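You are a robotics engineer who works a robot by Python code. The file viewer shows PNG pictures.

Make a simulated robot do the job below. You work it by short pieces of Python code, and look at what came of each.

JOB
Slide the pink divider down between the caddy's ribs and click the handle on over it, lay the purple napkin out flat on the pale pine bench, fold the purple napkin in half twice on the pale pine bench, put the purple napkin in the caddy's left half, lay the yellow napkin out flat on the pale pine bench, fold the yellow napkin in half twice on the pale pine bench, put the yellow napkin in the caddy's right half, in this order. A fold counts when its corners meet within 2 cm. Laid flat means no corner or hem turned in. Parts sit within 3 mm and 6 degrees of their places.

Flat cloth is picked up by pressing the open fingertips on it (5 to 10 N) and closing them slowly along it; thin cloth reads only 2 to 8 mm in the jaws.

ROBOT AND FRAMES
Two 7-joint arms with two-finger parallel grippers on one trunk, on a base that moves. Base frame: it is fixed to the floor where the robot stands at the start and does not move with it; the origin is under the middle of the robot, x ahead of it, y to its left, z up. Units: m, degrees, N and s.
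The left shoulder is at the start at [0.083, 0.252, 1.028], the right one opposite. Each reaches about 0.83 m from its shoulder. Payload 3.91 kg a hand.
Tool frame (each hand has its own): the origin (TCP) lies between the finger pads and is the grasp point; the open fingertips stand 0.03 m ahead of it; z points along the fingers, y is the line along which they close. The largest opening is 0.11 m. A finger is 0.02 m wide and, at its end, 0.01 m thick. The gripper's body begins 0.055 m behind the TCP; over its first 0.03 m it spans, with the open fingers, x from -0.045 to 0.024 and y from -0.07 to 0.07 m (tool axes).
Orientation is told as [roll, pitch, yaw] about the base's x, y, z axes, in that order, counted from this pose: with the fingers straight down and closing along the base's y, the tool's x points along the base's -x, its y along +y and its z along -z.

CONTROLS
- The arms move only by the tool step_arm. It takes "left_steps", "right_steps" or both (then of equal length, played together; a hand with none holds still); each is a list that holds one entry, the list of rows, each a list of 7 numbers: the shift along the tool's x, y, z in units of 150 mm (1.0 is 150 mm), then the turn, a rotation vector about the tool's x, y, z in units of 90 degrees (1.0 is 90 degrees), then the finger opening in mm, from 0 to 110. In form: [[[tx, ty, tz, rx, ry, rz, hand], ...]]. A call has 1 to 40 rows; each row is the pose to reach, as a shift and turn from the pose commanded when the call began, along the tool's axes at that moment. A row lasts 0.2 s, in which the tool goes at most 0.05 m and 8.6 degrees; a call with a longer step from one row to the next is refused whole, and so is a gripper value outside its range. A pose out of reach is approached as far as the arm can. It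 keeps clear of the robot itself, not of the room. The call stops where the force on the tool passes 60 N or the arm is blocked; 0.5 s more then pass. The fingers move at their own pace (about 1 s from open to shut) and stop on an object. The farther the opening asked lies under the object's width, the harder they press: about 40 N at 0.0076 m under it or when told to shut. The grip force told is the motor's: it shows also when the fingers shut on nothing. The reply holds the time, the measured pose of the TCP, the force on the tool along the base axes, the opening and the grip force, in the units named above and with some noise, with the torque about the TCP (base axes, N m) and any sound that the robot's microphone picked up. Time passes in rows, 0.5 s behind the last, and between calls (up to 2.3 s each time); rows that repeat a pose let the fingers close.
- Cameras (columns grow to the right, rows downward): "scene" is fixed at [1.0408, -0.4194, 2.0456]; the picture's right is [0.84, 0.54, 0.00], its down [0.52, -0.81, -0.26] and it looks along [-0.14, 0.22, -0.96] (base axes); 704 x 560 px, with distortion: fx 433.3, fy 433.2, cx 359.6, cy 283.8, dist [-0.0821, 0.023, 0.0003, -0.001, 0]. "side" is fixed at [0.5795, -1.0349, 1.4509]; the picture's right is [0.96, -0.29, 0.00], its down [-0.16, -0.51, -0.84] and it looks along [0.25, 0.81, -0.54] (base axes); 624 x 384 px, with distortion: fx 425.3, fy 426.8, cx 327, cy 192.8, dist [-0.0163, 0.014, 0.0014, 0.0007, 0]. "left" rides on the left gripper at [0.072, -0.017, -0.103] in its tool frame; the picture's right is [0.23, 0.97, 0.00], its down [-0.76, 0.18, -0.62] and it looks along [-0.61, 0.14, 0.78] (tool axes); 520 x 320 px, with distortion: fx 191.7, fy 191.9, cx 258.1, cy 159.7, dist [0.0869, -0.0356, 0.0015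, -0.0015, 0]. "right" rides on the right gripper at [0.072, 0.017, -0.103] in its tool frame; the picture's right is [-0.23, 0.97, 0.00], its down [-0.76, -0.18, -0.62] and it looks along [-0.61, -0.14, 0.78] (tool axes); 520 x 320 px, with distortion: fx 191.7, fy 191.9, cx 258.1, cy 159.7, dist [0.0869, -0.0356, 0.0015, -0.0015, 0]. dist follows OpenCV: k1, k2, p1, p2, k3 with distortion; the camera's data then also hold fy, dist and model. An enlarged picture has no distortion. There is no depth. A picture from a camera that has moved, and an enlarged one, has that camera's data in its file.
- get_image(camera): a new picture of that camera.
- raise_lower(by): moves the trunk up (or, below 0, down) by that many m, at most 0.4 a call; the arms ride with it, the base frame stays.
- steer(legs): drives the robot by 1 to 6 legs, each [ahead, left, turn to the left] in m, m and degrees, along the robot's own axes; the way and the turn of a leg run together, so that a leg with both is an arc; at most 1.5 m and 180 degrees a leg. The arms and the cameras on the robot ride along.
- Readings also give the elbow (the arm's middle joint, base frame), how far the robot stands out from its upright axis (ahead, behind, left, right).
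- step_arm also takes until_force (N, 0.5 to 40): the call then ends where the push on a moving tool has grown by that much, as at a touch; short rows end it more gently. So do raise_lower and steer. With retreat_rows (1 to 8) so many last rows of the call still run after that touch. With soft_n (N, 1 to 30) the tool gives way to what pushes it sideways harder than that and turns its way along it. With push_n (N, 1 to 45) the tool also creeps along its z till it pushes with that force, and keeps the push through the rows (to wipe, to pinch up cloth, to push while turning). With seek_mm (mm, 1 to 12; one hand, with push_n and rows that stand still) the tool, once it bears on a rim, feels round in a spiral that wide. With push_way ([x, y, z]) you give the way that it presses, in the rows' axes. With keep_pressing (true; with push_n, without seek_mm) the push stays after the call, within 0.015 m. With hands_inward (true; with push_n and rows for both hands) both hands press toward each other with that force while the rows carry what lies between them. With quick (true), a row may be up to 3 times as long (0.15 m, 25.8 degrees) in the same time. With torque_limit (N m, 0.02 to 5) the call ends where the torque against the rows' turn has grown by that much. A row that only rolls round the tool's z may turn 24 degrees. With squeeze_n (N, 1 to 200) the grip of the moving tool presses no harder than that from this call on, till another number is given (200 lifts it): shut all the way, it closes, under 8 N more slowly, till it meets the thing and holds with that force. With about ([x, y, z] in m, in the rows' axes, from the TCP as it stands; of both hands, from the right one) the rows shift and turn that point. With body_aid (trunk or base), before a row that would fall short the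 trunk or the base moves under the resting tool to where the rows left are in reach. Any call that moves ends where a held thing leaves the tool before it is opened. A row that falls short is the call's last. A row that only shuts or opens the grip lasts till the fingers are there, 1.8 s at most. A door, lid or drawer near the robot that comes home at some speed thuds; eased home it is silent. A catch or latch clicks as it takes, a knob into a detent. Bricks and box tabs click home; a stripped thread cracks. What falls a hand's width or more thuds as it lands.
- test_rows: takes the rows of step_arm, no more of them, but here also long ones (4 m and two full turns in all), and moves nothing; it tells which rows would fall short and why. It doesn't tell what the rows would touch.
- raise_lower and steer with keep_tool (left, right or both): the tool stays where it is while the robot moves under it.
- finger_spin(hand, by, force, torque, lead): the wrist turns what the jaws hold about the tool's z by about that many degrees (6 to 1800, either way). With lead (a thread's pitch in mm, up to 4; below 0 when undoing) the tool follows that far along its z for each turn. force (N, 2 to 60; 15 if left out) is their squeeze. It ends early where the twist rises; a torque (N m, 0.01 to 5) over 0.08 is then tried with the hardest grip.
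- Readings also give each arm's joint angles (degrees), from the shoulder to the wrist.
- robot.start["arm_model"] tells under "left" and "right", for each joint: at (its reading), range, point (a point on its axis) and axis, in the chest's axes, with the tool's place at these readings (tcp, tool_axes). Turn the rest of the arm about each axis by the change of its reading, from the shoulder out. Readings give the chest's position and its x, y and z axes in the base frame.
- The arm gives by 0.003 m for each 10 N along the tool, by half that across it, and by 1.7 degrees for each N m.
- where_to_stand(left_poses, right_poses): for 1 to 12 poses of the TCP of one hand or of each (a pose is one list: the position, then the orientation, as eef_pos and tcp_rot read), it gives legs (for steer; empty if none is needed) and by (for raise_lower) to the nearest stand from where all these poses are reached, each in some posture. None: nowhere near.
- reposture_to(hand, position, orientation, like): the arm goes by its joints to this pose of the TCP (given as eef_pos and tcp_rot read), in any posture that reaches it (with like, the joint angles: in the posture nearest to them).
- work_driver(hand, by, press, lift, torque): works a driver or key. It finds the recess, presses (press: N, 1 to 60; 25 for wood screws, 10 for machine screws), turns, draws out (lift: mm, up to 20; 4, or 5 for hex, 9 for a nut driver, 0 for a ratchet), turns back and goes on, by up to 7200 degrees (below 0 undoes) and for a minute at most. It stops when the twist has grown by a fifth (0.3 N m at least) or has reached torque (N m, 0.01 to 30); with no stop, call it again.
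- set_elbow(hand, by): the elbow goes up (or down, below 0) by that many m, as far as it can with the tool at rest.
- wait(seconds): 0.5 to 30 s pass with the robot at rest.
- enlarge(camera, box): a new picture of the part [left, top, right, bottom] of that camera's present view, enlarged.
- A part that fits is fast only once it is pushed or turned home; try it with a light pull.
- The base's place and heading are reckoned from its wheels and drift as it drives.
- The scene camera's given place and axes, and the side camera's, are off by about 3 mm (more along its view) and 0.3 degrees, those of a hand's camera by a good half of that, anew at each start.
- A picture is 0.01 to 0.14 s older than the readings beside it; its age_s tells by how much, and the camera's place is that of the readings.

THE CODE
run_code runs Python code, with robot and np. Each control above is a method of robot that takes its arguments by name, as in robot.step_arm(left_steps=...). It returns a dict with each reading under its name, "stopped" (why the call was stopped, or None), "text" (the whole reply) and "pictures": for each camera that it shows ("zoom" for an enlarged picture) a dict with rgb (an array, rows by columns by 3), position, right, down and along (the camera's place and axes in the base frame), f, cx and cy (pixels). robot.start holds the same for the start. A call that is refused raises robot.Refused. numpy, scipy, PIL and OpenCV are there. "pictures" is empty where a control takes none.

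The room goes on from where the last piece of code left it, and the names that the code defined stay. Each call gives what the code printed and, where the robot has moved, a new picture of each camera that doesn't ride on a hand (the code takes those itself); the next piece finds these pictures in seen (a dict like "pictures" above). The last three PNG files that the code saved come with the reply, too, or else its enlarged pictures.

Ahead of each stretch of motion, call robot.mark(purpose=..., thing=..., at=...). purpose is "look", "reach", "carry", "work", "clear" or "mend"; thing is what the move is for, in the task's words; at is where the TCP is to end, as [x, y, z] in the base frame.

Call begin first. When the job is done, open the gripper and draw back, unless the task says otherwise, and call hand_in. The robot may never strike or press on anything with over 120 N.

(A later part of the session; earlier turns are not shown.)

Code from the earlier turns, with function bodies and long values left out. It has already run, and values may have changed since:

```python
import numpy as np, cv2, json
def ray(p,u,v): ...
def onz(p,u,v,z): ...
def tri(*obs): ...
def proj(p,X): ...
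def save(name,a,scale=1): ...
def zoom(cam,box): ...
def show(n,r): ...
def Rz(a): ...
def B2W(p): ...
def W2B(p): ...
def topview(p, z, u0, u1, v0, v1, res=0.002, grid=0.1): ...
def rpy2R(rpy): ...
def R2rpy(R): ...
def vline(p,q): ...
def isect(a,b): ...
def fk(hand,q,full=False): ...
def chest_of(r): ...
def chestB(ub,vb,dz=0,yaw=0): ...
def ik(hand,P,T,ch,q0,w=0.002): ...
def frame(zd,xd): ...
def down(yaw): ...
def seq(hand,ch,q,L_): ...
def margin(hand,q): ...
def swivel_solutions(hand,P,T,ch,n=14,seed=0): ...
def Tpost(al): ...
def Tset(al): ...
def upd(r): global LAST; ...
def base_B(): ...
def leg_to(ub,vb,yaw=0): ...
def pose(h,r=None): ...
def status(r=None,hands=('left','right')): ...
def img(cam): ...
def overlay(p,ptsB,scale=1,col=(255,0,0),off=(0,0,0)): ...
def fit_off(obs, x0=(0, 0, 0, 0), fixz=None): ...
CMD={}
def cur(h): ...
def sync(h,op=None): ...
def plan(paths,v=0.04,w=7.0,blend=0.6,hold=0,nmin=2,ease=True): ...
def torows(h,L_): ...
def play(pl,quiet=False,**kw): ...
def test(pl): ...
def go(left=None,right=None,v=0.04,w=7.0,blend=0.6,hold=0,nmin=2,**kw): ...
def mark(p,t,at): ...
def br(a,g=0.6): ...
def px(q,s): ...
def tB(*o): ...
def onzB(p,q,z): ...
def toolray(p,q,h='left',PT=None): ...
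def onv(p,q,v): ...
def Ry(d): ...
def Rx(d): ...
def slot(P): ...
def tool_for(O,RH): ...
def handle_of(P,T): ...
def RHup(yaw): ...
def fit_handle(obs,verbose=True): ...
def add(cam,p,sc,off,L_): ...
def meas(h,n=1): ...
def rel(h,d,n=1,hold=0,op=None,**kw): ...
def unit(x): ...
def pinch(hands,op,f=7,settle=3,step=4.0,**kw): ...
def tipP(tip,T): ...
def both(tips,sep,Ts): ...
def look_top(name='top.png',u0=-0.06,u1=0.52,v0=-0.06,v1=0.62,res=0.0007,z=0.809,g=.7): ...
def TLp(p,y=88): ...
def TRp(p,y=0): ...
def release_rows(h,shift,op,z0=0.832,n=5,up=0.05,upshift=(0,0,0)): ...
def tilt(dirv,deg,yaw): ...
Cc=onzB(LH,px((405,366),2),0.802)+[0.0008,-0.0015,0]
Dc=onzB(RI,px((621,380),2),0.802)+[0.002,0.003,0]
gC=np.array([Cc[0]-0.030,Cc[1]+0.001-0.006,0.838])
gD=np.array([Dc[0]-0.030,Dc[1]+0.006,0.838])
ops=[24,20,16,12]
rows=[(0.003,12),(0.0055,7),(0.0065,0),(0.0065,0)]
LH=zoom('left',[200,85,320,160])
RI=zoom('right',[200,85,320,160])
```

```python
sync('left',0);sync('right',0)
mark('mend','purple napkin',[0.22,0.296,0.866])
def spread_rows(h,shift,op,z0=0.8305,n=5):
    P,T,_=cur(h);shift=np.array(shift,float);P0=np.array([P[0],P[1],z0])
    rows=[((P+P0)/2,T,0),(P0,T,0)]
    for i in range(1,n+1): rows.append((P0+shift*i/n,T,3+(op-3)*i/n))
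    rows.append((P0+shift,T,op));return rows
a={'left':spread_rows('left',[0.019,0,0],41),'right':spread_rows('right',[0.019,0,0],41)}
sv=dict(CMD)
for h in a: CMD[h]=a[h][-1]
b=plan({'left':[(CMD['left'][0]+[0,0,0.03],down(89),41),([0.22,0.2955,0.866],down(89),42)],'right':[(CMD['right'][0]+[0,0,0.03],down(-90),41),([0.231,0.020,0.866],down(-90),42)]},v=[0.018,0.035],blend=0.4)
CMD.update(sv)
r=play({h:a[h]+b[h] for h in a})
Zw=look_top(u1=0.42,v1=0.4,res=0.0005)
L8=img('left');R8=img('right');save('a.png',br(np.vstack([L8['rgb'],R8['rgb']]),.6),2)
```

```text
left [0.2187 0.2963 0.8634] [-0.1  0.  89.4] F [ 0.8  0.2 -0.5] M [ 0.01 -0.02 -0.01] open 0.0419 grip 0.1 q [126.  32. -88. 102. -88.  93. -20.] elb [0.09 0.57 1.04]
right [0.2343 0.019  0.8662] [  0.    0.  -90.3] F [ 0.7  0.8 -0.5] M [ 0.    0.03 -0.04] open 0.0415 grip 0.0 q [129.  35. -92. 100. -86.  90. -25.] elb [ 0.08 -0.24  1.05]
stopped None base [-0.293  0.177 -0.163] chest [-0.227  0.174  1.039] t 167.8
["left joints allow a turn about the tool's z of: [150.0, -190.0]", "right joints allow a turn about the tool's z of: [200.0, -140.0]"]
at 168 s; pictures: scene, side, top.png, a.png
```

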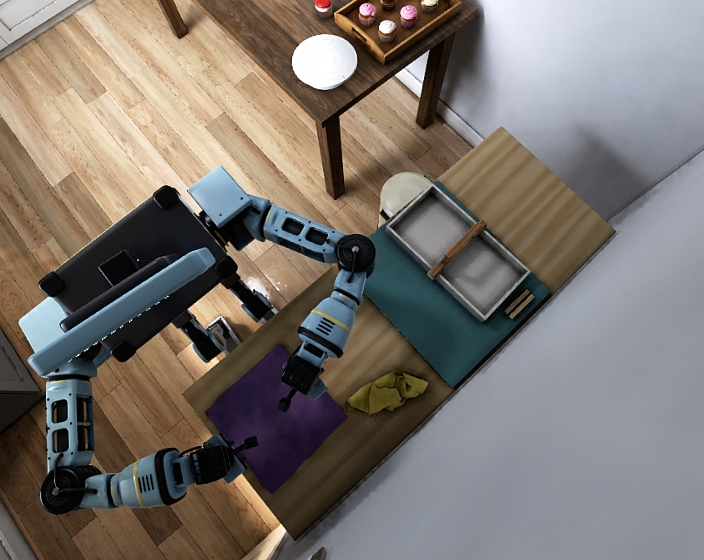

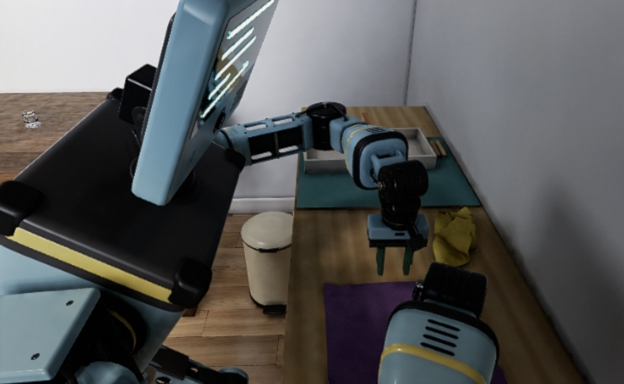

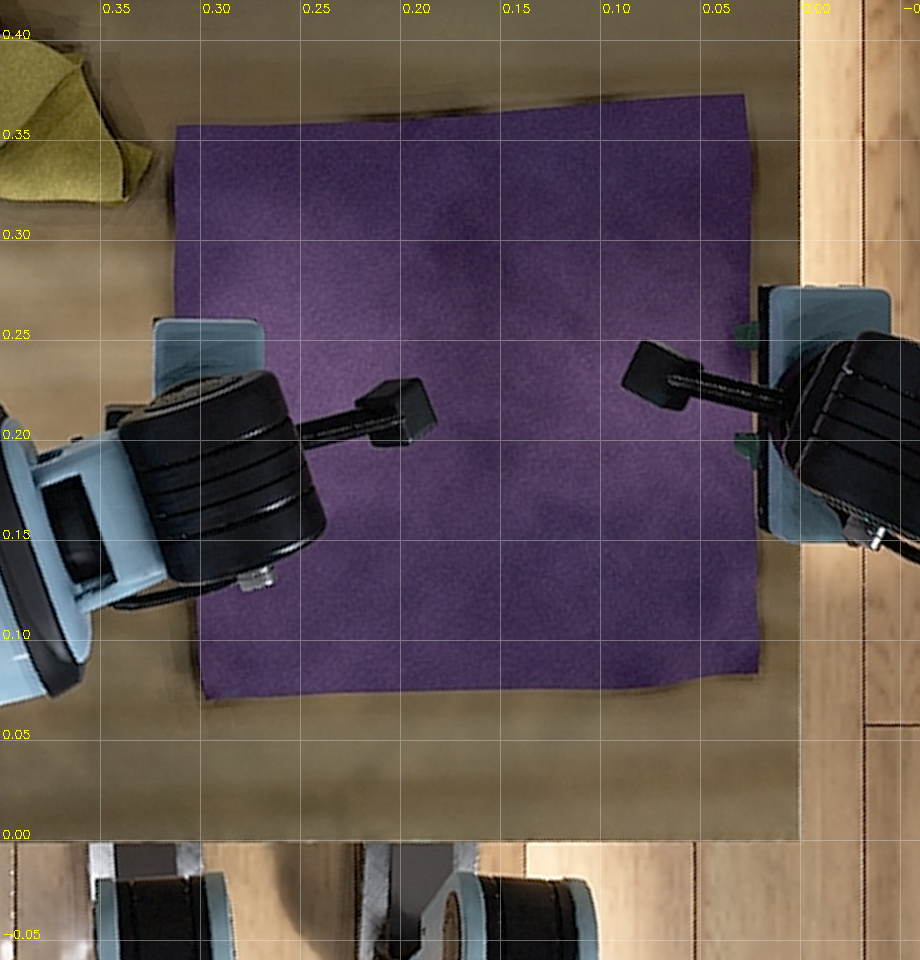

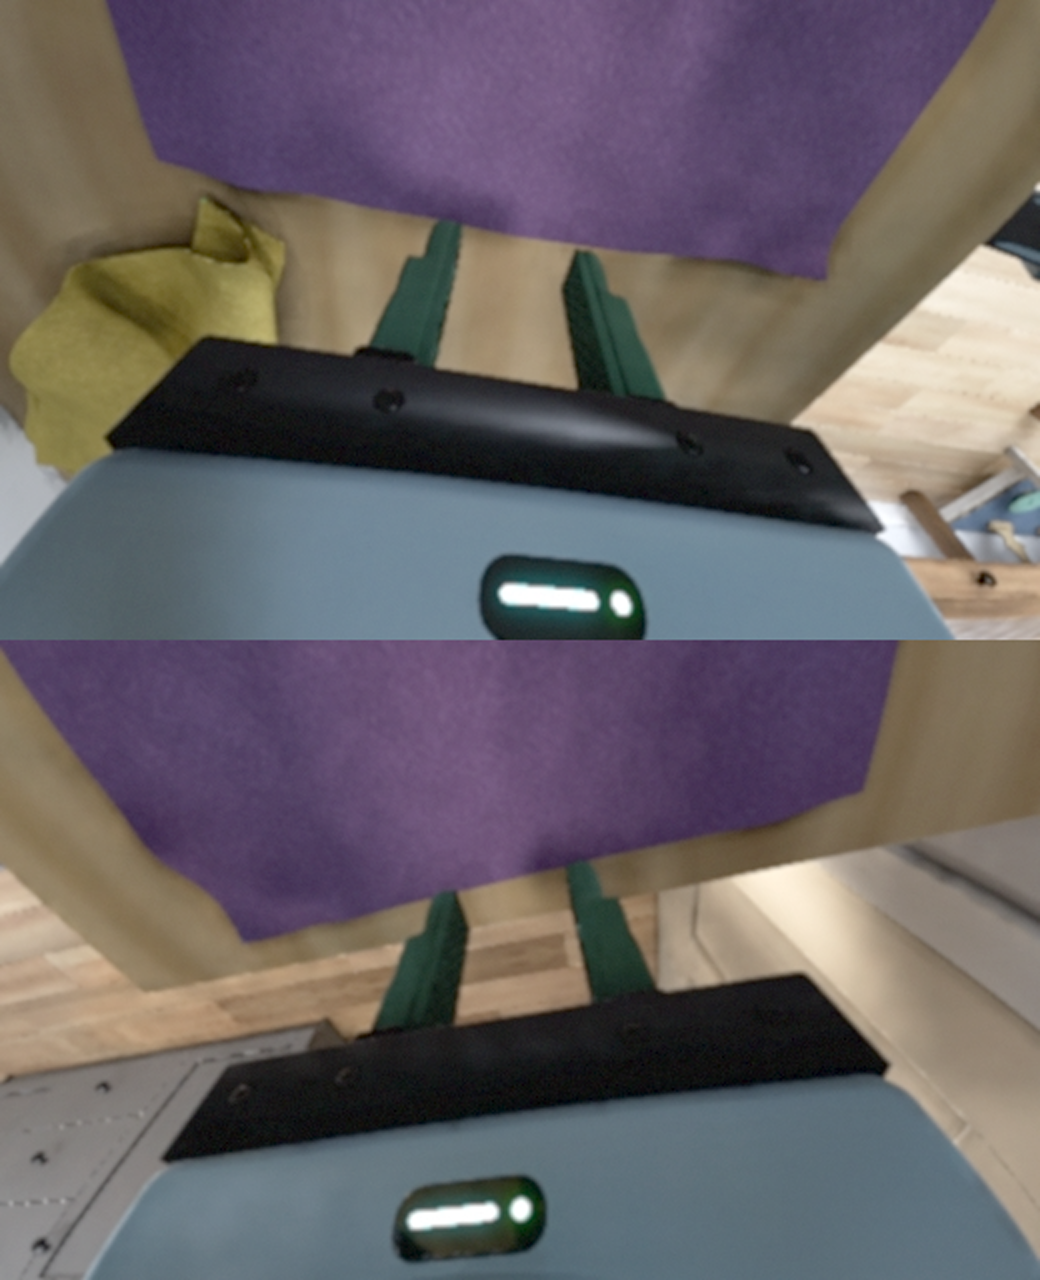

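```python
import inspect
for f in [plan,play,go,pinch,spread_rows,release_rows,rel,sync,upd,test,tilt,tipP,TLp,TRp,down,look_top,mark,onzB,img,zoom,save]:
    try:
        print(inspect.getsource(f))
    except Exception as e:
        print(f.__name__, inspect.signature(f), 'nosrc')
status()
look_top(-0.05,0.52,-0.05,0.62,0.0008)
```

```text
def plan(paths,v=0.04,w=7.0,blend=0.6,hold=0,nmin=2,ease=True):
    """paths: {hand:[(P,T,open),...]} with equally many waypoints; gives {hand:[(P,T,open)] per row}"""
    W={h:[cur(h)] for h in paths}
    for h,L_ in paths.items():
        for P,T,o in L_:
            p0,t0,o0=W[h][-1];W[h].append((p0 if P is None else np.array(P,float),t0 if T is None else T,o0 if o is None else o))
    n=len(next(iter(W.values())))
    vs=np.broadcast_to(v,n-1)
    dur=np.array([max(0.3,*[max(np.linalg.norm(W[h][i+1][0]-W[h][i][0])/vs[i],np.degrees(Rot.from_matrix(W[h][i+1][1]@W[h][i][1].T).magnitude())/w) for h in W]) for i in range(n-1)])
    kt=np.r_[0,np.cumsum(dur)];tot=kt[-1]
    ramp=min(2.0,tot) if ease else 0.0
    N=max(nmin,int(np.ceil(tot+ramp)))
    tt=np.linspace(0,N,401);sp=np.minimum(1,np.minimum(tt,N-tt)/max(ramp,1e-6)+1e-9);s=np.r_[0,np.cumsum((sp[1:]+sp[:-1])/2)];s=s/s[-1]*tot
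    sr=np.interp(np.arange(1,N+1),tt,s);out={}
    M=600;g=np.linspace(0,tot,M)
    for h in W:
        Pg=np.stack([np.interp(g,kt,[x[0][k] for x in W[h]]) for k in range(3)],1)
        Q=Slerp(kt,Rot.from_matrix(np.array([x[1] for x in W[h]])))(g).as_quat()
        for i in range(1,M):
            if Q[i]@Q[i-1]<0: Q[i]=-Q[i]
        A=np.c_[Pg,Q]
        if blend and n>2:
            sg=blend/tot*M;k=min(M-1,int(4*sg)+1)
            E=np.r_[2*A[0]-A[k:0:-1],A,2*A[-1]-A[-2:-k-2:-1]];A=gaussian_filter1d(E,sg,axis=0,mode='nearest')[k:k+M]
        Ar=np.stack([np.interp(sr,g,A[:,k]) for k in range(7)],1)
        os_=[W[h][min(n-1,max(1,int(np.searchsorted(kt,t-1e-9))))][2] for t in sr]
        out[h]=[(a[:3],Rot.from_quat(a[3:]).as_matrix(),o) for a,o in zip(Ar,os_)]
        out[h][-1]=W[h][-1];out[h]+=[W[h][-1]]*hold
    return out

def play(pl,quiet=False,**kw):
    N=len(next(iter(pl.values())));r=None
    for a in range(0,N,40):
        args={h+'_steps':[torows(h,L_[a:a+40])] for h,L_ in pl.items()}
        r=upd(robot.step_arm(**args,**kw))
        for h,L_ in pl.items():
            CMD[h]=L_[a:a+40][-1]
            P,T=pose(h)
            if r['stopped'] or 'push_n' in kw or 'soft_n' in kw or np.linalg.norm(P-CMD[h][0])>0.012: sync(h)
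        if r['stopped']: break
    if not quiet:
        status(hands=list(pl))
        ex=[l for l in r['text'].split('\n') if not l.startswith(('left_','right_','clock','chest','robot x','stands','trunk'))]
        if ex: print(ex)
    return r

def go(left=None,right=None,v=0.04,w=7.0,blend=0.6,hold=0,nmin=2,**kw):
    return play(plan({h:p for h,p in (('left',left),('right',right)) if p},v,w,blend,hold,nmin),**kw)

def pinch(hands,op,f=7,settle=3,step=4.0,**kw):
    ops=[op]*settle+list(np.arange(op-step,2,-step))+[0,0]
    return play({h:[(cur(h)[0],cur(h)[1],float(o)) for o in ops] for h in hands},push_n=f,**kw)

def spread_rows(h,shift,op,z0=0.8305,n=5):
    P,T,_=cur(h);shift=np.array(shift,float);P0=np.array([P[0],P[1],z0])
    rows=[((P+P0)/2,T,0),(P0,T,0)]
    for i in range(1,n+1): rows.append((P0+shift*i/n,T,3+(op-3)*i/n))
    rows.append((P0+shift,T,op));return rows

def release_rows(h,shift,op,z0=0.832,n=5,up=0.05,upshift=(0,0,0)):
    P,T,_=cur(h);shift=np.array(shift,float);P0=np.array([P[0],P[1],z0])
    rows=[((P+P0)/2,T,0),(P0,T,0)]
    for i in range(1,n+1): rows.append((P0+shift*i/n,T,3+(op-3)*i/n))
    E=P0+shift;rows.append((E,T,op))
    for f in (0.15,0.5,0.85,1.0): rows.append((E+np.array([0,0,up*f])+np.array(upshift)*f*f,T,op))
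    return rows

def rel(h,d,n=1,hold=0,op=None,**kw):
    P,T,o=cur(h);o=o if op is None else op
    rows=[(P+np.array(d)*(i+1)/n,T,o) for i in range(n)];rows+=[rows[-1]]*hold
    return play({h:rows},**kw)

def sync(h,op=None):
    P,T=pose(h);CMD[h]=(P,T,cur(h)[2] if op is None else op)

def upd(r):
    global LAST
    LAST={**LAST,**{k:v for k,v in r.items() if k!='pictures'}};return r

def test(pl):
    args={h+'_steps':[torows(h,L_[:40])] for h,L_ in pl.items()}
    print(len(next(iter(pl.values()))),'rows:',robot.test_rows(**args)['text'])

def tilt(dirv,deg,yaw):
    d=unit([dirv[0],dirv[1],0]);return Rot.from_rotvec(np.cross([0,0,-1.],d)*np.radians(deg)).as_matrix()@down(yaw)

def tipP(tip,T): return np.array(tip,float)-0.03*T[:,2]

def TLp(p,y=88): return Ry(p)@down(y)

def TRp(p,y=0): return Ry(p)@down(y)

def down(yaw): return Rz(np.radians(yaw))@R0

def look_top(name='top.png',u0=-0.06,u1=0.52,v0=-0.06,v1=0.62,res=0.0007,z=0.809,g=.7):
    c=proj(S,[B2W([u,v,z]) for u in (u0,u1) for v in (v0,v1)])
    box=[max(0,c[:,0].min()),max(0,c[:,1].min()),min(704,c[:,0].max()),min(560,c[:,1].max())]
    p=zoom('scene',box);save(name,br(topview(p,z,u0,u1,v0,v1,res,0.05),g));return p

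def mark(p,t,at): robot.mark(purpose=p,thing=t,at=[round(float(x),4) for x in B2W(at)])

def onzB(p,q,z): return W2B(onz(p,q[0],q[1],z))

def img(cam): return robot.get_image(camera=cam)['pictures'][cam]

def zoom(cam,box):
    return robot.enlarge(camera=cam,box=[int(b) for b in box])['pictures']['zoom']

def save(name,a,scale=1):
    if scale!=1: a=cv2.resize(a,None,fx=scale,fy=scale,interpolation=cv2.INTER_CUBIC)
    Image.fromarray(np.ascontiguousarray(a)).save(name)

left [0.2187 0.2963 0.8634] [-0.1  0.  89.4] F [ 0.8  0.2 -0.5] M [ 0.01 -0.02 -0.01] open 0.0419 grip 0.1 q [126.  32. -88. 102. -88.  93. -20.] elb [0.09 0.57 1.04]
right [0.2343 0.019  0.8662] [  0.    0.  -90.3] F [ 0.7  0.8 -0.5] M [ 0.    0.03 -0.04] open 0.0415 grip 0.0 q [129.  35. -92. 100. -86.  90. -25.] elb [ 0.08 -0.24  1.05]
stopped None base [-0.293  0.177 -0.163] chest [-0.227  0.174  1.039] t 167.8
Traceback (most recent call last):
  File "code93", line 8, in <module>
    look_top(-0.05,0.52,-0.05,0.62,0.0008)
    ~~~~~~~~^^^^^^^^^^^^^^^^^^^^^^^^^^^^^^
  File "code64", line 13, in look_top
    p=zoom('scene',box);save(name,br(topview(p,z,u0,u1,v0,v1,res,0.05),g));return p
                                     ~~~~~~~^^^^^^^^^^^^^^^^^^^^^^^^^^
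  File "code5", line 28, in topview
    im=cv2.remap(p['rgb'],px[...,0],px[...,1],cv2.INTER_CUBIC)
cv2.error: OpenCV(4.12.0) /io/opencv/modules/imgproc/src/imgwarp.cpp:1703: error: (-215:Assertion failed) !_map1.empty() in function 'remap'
at 168 s; pictures: 312_zoom.png
```

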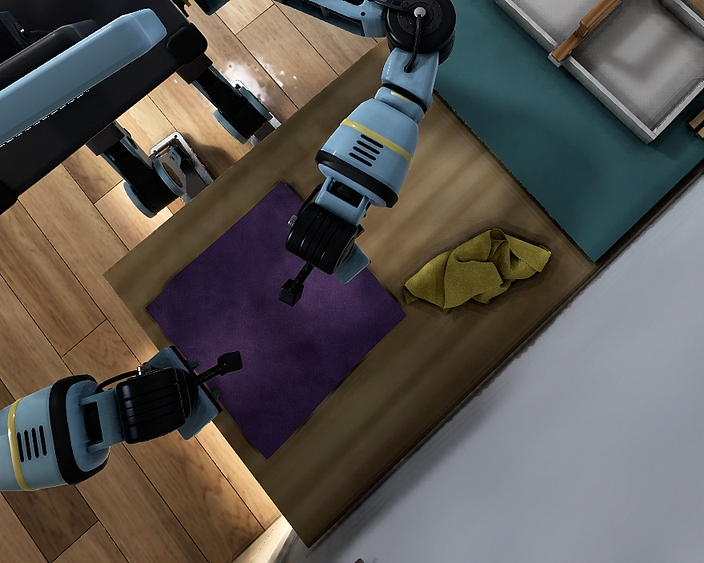

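```python
p=look_top()
L9=img('left');R9=img('right')
save('L.png',br(L9['rgb'],.7),2);save('R.png',br(R9['rgb'],.7),2)
for nm,p_,qs in (('L',L9,[(158,158),(825,279)]),('R',R9,[(245,301),(863,151)])):
    print(nm,[np.round(onzB(p_,px(q,2),0.802),4) for q in qs])
```

```text
L [array([0.3619, 0.3014, 0.802 ]), array([0.0623, 0.2936, 0.802 ])]
R [array([0.0853, 0.0068, 0.802 ]), array([0.3738, 0.0148, 0.802 ])]
at 168 s; pictures: top.png, L.png, R.png
```

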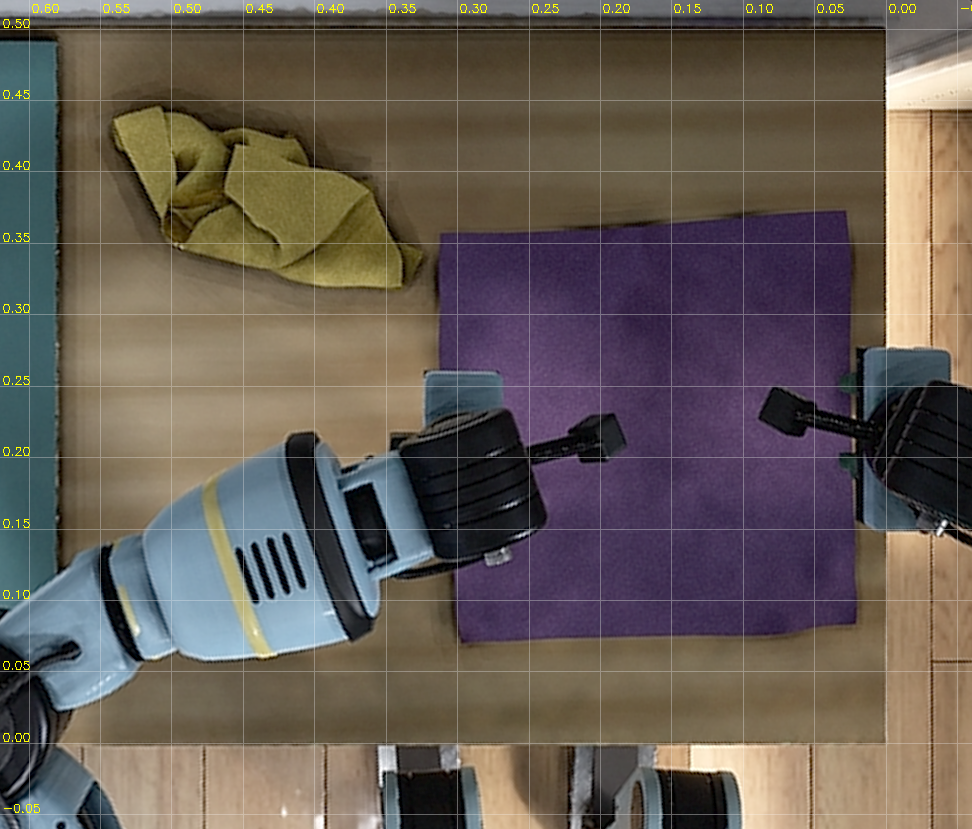

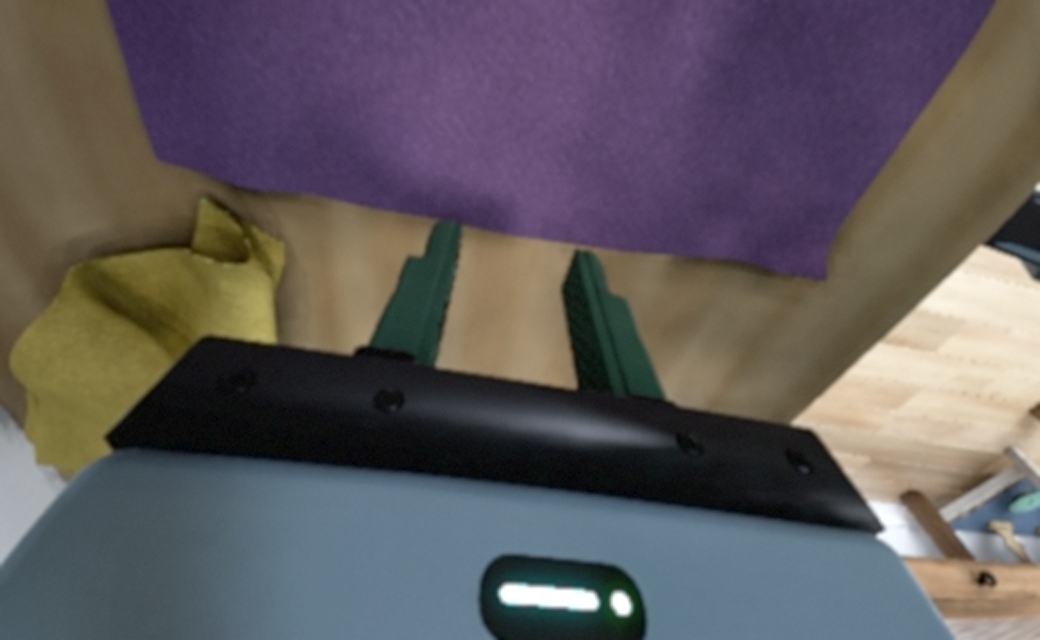

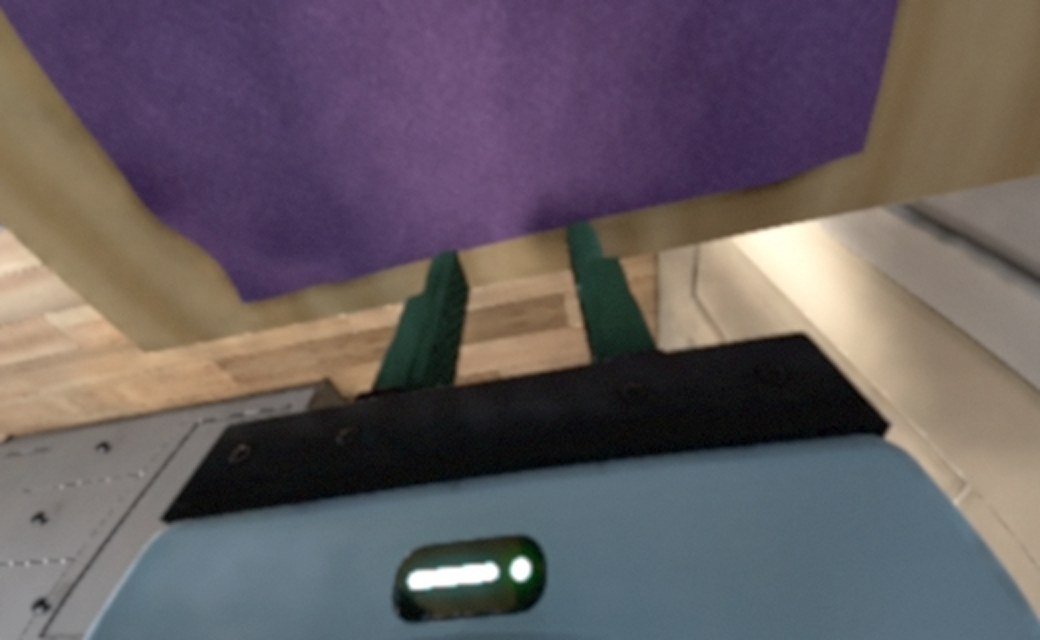

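```python
def hem(p,cols,scale=1):
    im=cv2.GaussianBlur(p['rgb'],(0,0),0.8).astype(float)
    out=[]
    for c in cols:
        col=im[:,c];m=col[:,2]-col[:,1]   # purple: b>g
        idx=np.where(m[:190]>0)[0]
        if len(idx)==0: continue
        # first transition
        j=0
        while j<189 and m[j]>-2: j+=1
        out.append((c,j))
    return out
for nm,p_,cols in (('L',L9,range(90,420,25)),('R',R9,range(130,440,25))):
    for q in hem(p_,cols): print(nm,q,np.round(onzB(p_,q,0.802),4),np.round(onzB(p_,q,0.805),4))
for h,p_ in (('left',L9),('right',R9)):
    P,T=pose(h)
    for s in (-1,1):
        tip=P+0.03*T[:,2]+s*0.021*T[:,1]
        print(h,s,np.round(proj(p_,[B2W(tip+T[:,0]*0.01),B2W(tip-T[:,0]*0.01)])*2,1).tolist())
```

```text
L (90, 84) [0.3547 0.3039 0.802 ] [0.3525 0.3024 0.805 ]
L (115, 93) [0.3374 0.3072 0.802 ] [0.3355 0.3057 0.805 ]
L (140, 97) [0.3183 0.3061 0.802 ] [0.3167 0.3046 0.805 ]
L (165, 100) [0.2983 0.304  0.802 ] [0.2971 0.3025 0.805 ]
L (190, 105) [0.2776 0.3037 0.802 ] [0.2768 0.3023 0.805 ]
L (215, 110) [0.2559 0.3035 0.802 ] [0.2555 0.302  0.805 ]
L (240, 115) [0.233  0.3033 0.802 ] [0.2331 0.3018 0.805 ]
L (265, 120) [0.2092 0.3032 0.802 ] [0.2096 0.3017 0.805 ]
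L (290, 123) [0.1851 0.3012 0.802 ] [0.186  0.2998 0.805 ]
L (315, 127) [0.1602 0.3002 0.802 ] [0.1615 0.2988 0.805 ]
L (340, 129) [0.1359 0.2973 0.802 ] [0.1377 0.296  0.805 ]
L (365, 131) [0.1117 0.2945 0.802 ] [0.1139 0.2932 0.805 ]
L (390, 137) [0.0846 0.2957 0.802 ] [0.0873 0.2944 0.805 ]
L (415, 125) [0.0708 0.2794 0.802 ] [0.0737 0.2783 0.805 ]
R (130, 150) [0.0929 0.0053 0.802 ] [0.0958 0.0069 0.805 ]
R (155, 144) [0.1215 0.0065 0.802 ] [0.1238 0.008  0.805 ]
R (180, 139) [0.1487 0.0064 0.802 ] [0.1505 0.008  0.805 ]
R (205, 132) [0.1763 0.0085 0.802 ] [0.1776 0.01   0.805 ]
R (230, 126) [0.2025 0.0094 0.802 ] [0.2034 0.0109 0.805 ]
R (255, 120) [0.2278 0.0101 0.802 ] [0.2282 0.0116 0.805 ]
R (280, 114) [0.2519 0.0107 0.802 ] [0.2519 0.0122 0.805 ]
R (305, 108) [0.2749 0.0112 0.802 ] [0.2745 0.0126 0.805 ]
R (330, 103) [0.2967 0.0106 0.802 ] [0.2959 0.0121 0.805 ]
R (355, 98) [0.3175 0.01   0.802 ] [0.3163 0.0115 0.805 ]
R (380, 94) [0.3375 0.0085 0.802 ] [0.3359 0.01   0.805 ]
R (405, 85) [0.3557 0.0115 0.802 ] [0.3538 0.013  0.805 ]
R (430, 76) [0.373  0.0144 0.802 ] [0.3708 0.0158 0.805 ]
left -1 [[463.5, 221.8], [456.6, 267.6]]
left 1 [[571.6, 244.8], [556.6, 287.0]]
right -1 [[460.3, 245.3], [475.6, 287.8]]
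right 1 [[569.5, 222.1], [576.4, 268.2]]
at 168 s; pictures: none, as the robot has not moved
```

```python
TL1=down(92);TR1=down(-88.5)
mark('reach','purple napkin',[0.2175,0.2945,0.831])
go(left=[([0.2175,0.2945,0.838],TL1,42)],right=[([0.231,0.019,0.838],TR1,42)],v=0.02,quiet=True)
rows=lambda h:[(cur(h)[0],cur(h)[1],float(o)) for o in [42]*4+[38,34,30,26,22,18,15,12]]
r=play({h:rows(h) for h in ('left','right')},push_n=7)
La=img('left');Ra=img('right')
def easeup(hs):
    pl={}
    for h in hs:
        P,T,_=cur(h);pl[h]=[(P+[0,0,dz],T,o) for dz,o in ((.003,12),(.0055,7),(.0065,0),(.0065,0))]
    return play(pl)
r=easeup(('left','right'))
Lb=img('left');Rb=img('right')
save('a.png',np.vstack([np.hstack([br(La['rgb'],.6),br(Ra['rgb'],.6)]),np.hstack([br(Lb['rgb'],.6),br(Rb['rgb'],.6)])]),1.5)
```

```text
left [0.217  0.2938 0.831 ] [-0.2  0.2 92.1] F [-0.6  0.2  8.3] M [-0.    0.12 -0.01] open 0.0118 grip 0.7 q [122.  32. -89. 103. -92.  90. -17.] elb [0.09 0.58 1.02]
right [0.2339 0.0199 0.8309] [  0.    0.  -88.6] F [-1.2 -0.2  6.2] M [0.04 0.01 0.06] open 0.0122 grip 0.4 q [126.  36. -93. 101. -89.  88. -26.] elb [ 0.08 -0.25  1.04]
stopped None base [-0.293  0.178 -0.163] chest [-0.227  0.174  1.039] t 171.8
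["left joints allow a turn about the tool's z of: [150.0, -190.0]", "right joints allow a turn about the tool's z of: [190.0, -140.0]"]
left [0.2166 0.2945 0.8345] [ 0.2 -0.2 92. ] F [ 0.2 -0.8 -0.5] M [-0.02  0.01 -0.01] open 0.0016 grip 39.8 q [123.  32. -89. 103. -91.  91. -17.] elb [0.09 0.57 1.02]
right [0.2356 0.0205 0.8345] [  0.1   0.1 -88.7] F [-0.1 -0.3  0.6] M [ 0.02 -0.03 -0.03] open 0.0021 grip 39.9 q [126.  36. -93. 101. -89.  88. -26.] elb [ 0.08 -0.25  1.04]
stopped None base [-0.293  0.178 -0.163] chest [-0.227  0.175  1.04 ] t 173.0
["left joints allow a turn about the tool's z of: [150.0, -190.0]", "right joints allow a turn about the tool's z of: [200.0, -140.0]"]
at 173 s; pictures: scene, side, a.png
```

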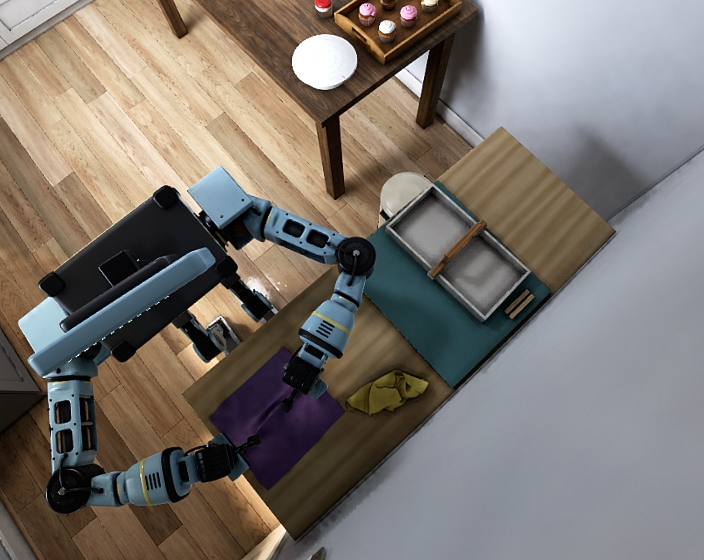

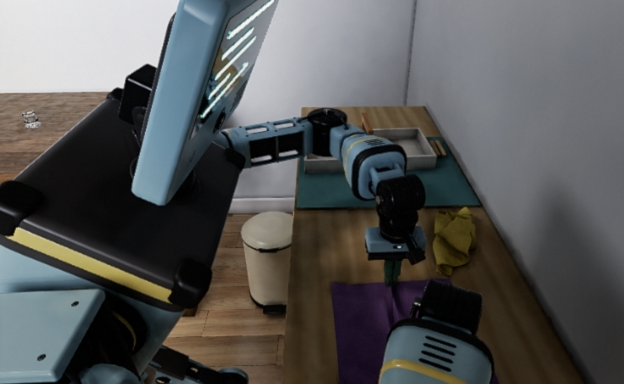

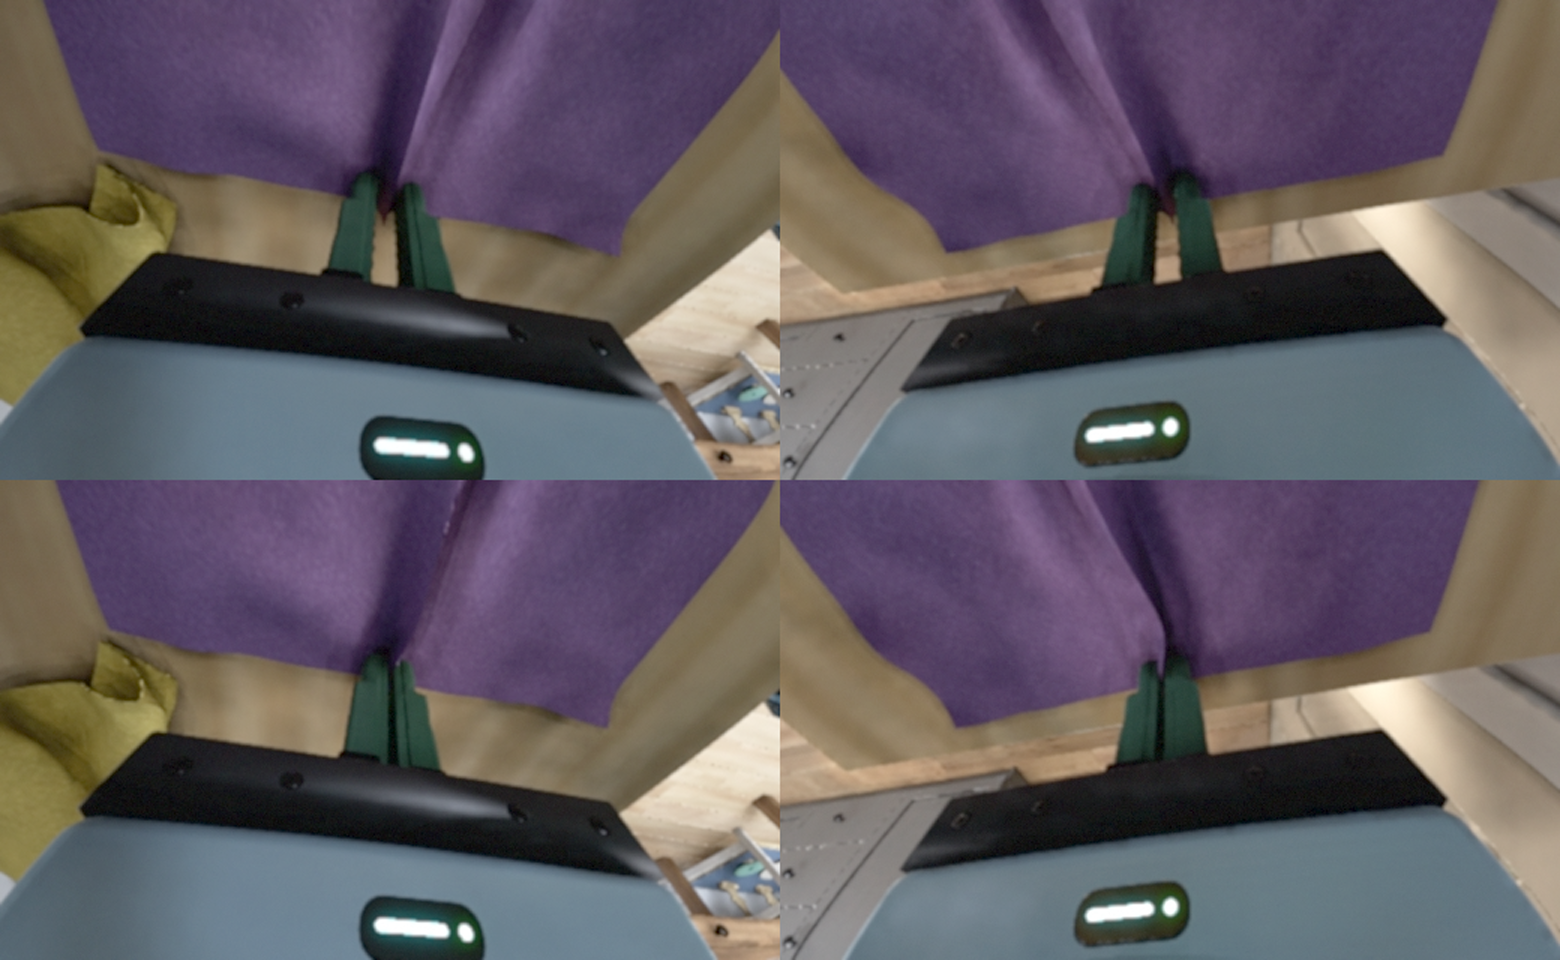

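```python
for nm,p_,qs,h in (('L',Lb,[(107,148),(609,247)],'left'),('R',Rb,[(177,247),(650,152)],'right')):
    P,T=pose(h)
    for z in (0.802,0.805):
        c=[onzB(p_,px(q,1.5),z) for q in qs]
        print(nm,z,np.round(c,4).tolist(),[round(float(np.linalg.norm(x[:2]-P[:2])),4) for x in c])
p=look_top()
```

```text
L 0.802 [[0.3443, 0.3083, 0.802], [0.0765, 0.2978, 0.802]] [0.1284, 0.1402]
L 0.805 [[0.3418, 0.3064, 0.805], [0.08, 0.2961, 0.805]] [0.1258, 0.1367]
R 0.802 [[0.105, 0.0061, 0.802], [0.3588, 0.0122, 0.802]] [0.1314, 0.1234]
R 0.805 [[0.1082, 0.008, 0.805], [0.3563, 0.014, 0.805]] [0.1281, 0.1209]
at 173 s; pictures: top.png
```

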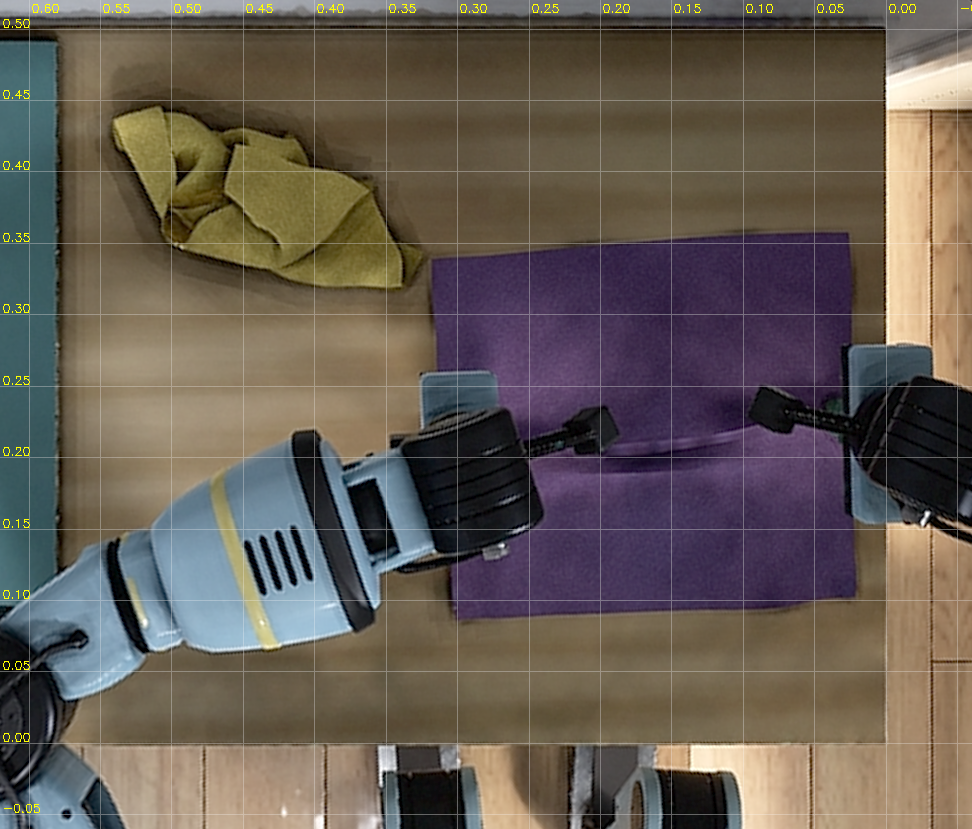

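```python
def FL(u,z,p,v=0.293,y=90): T=Ry(p)@down(y);return (tipP([u,v,z],T),T,0)
def FR(u,z,p,v=0.017,y=-90): T=Ry(p)@down(y);return (tipP([u,v,z],T),T,0)
print(np.round((Ry(-20)@down(90))[:,2],2))
Lw=[FL(0.225,0.89,0,0.294),FL(0.25,0.955,-5,0.292),FL(0.335,0.96,-18,0.289)]
Rw=[FR(0.235,0.89,0,0.019),FR(0.255,0.955,-5,0.016),FR(0.335,0.96,-18,0.013)]
Lw2=[FL(0.30,0.925,-20,0.289),FL(0.205,0.84,-23,0.29),FL(0.165,0.818,-25,0.291),FL(0.135,0.813,-25,0.291)]
Rw2=[FR(0.30,0.925,-20,0.013),FR(0.205,0.84,-23,0.014),FR(0.165,0.818,-25,0.015),FR(0.135,0.813,-25,0.015)]
test(plan({'left':Lw+Lw2,'right':Rw+Rw2},v=0.025))
```

```text
[ 0.34  0.   -0.94]
22 rows: every row is in reach
at 173 s; pictures: scene, side
```

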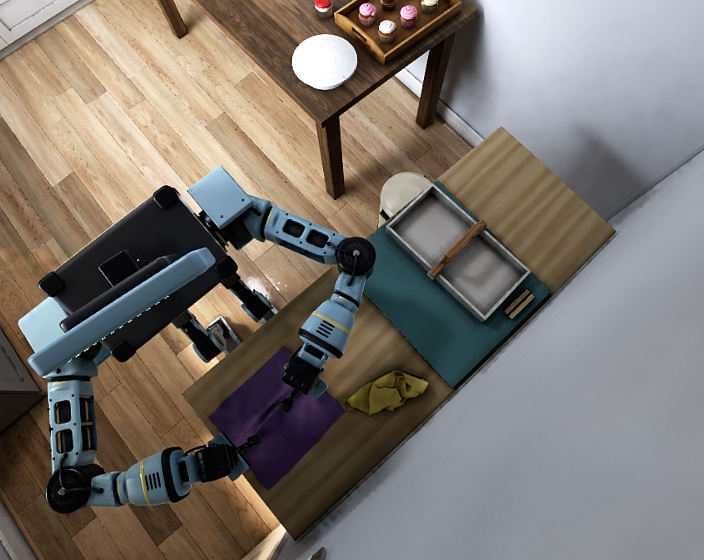

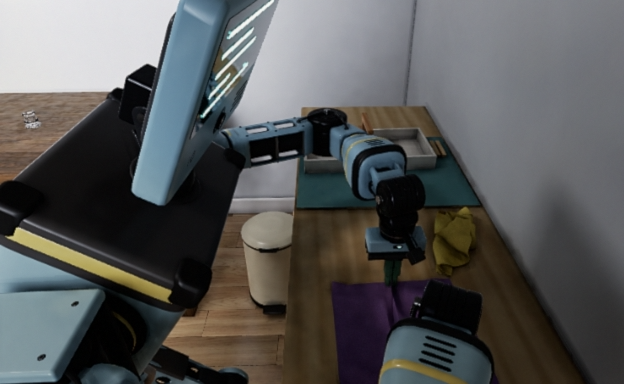

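```python
mark('work','purple napkin, first fold',Lw[-1][0])
r=go(left=Lw,right=Rw,v=0.024)
La=img('left');Ra=img('right')
save('a.png',np.hstack([br(La['rgb'],.6),br(Ra['rgb'],.6)]),1.5)
z=zoom('side',[330,170,560,384]);save('s.png',br(z['rgb'],.6))
z=zoom('scene',[180,300,400,520]);save('c.png',br(z['rgb'],.6))
```

```text
left [0.3282 0.2902 0.9853] [-17.8  -0.2  90.1] F [-0.5 -0.5  0. ] M [0.   0.   0.04] open 0.0016 grip 39.7 q [137.  24. -84.  83. -95.  94. -32.] elb [0.1  0.53 1.09]
right [0.3268 0.0118 0.9873] [ 17.9  -0.3 -89.8] F [ 0.3 -0.7 -0.1] M [-0.02  0.03  0.01] open 0.0021 grip 40.2 q [141.  31. -88.  87. -92.  91. -35.] elb [ 0.08 -0.23  1.1 ]
stopped None base [-0.293  0.177 -0.163] chest [-0.225  0.175  1.032] t 176.0
["left joints allow a turn about the tool's z of: [140.0, -200.0]", "right joints allow a turn about the tool's z of: [200.0, -130.0]"]
at 177 s; pictures: scene, side, a.png, s.png, c.png
```

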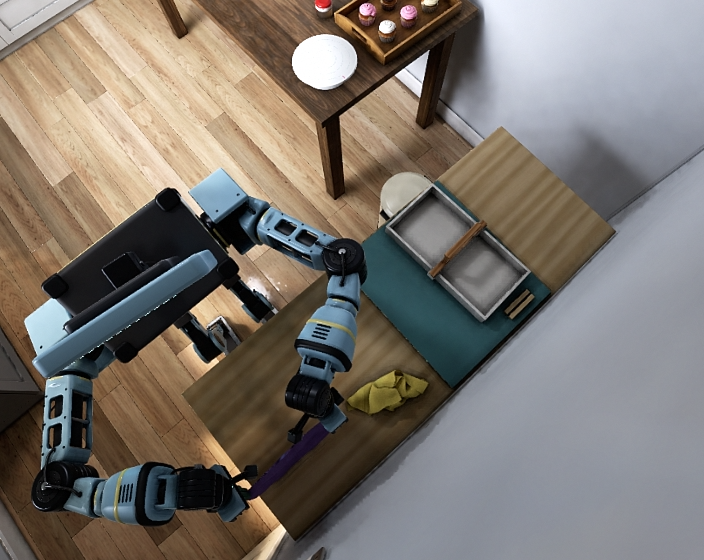

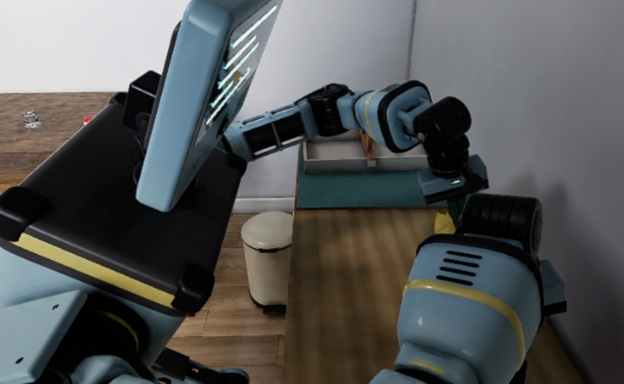

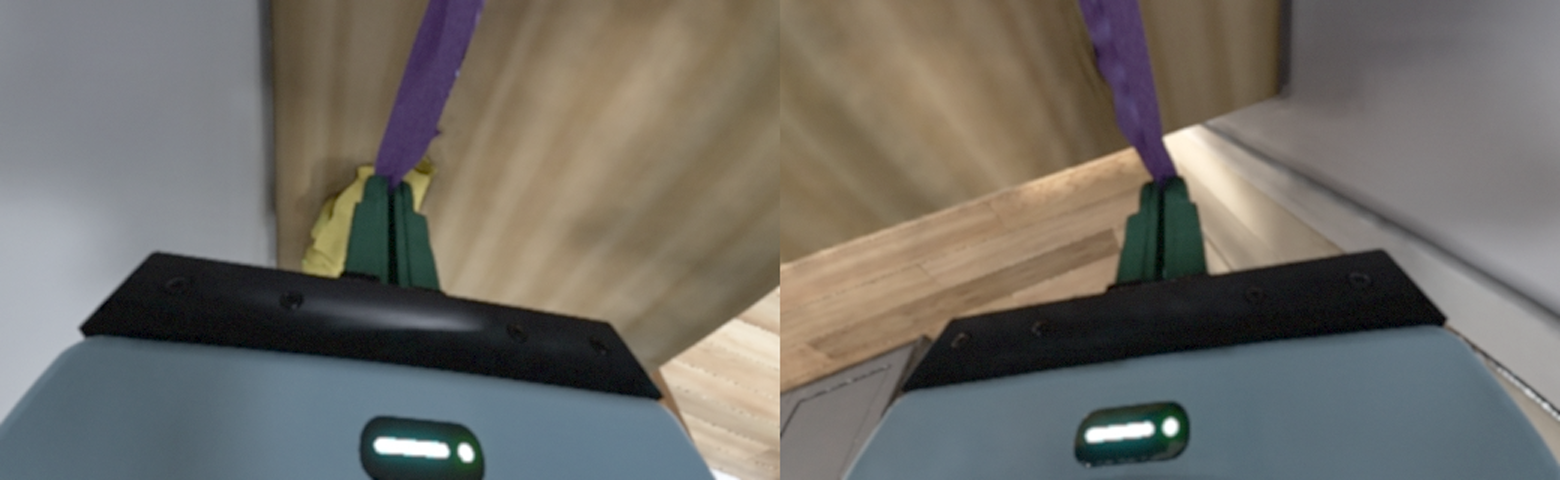

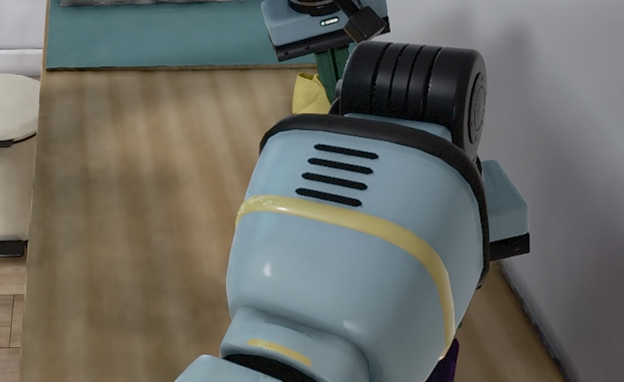

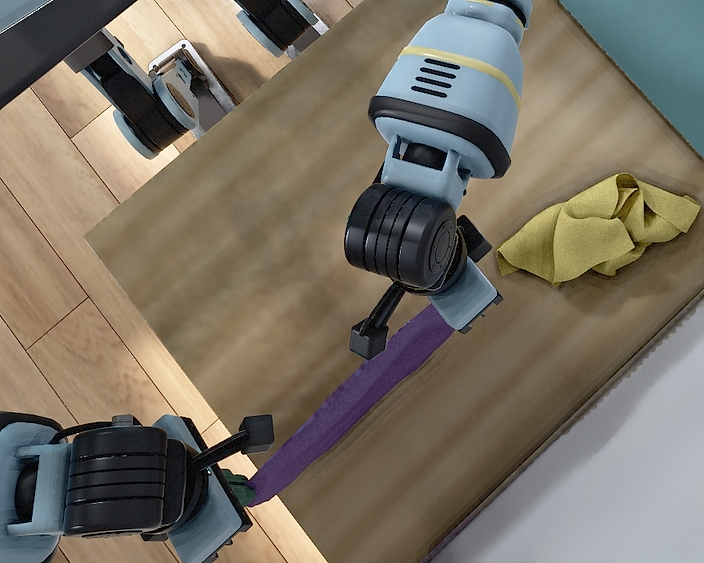

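```python
mark('work','purple napkin, first fold',Lw2[-1][0])
r=go(left=Lw2,right=Rw2,v=0.022)
La=img('left');Ra=img('right')
save('a.png',np.hstack([br(La['rgb'],.6),br(Ra['rgb'],.6)]),1.5)
p=look_top(u0=0.0,u1=0.42,v0=-0.04,v1=0.38,res=0.0005)
```

```text
left [0.1235 0.2926 0.837 ] [-24.8  -0.5  90. ] F [-0.2  0.4 -0.6] M [0.01 0.03 0.02] open 0.0016 grip 39.7 q [ 125.   36.  -93.  138. -116.   94.   12.] elb [0.08 0.6  1.02]
right [0.1228 0.0135 0.8363] [ 24.8  -0.2 -90.1] F [-0.2  0.1 -0.4] M [-0.01  0.02 -0.01] open 0.0021 grip 40.1 q [ 128.   45.  -97.  142. -116.   88.    7.] elb [ 0.04 -0.29  1.04]
stopped None base [-0.293  0.178 -0.163] chest [-0.225  0.174  1.034] t 180.2
["left joints allow a turn about the tool's z of: [200.0, -170.0]", "right joints allow a turn about the tool's z of: [180.0, -190.0]"]
at 180 s; pictures: scene, side, a.png, top.png
```

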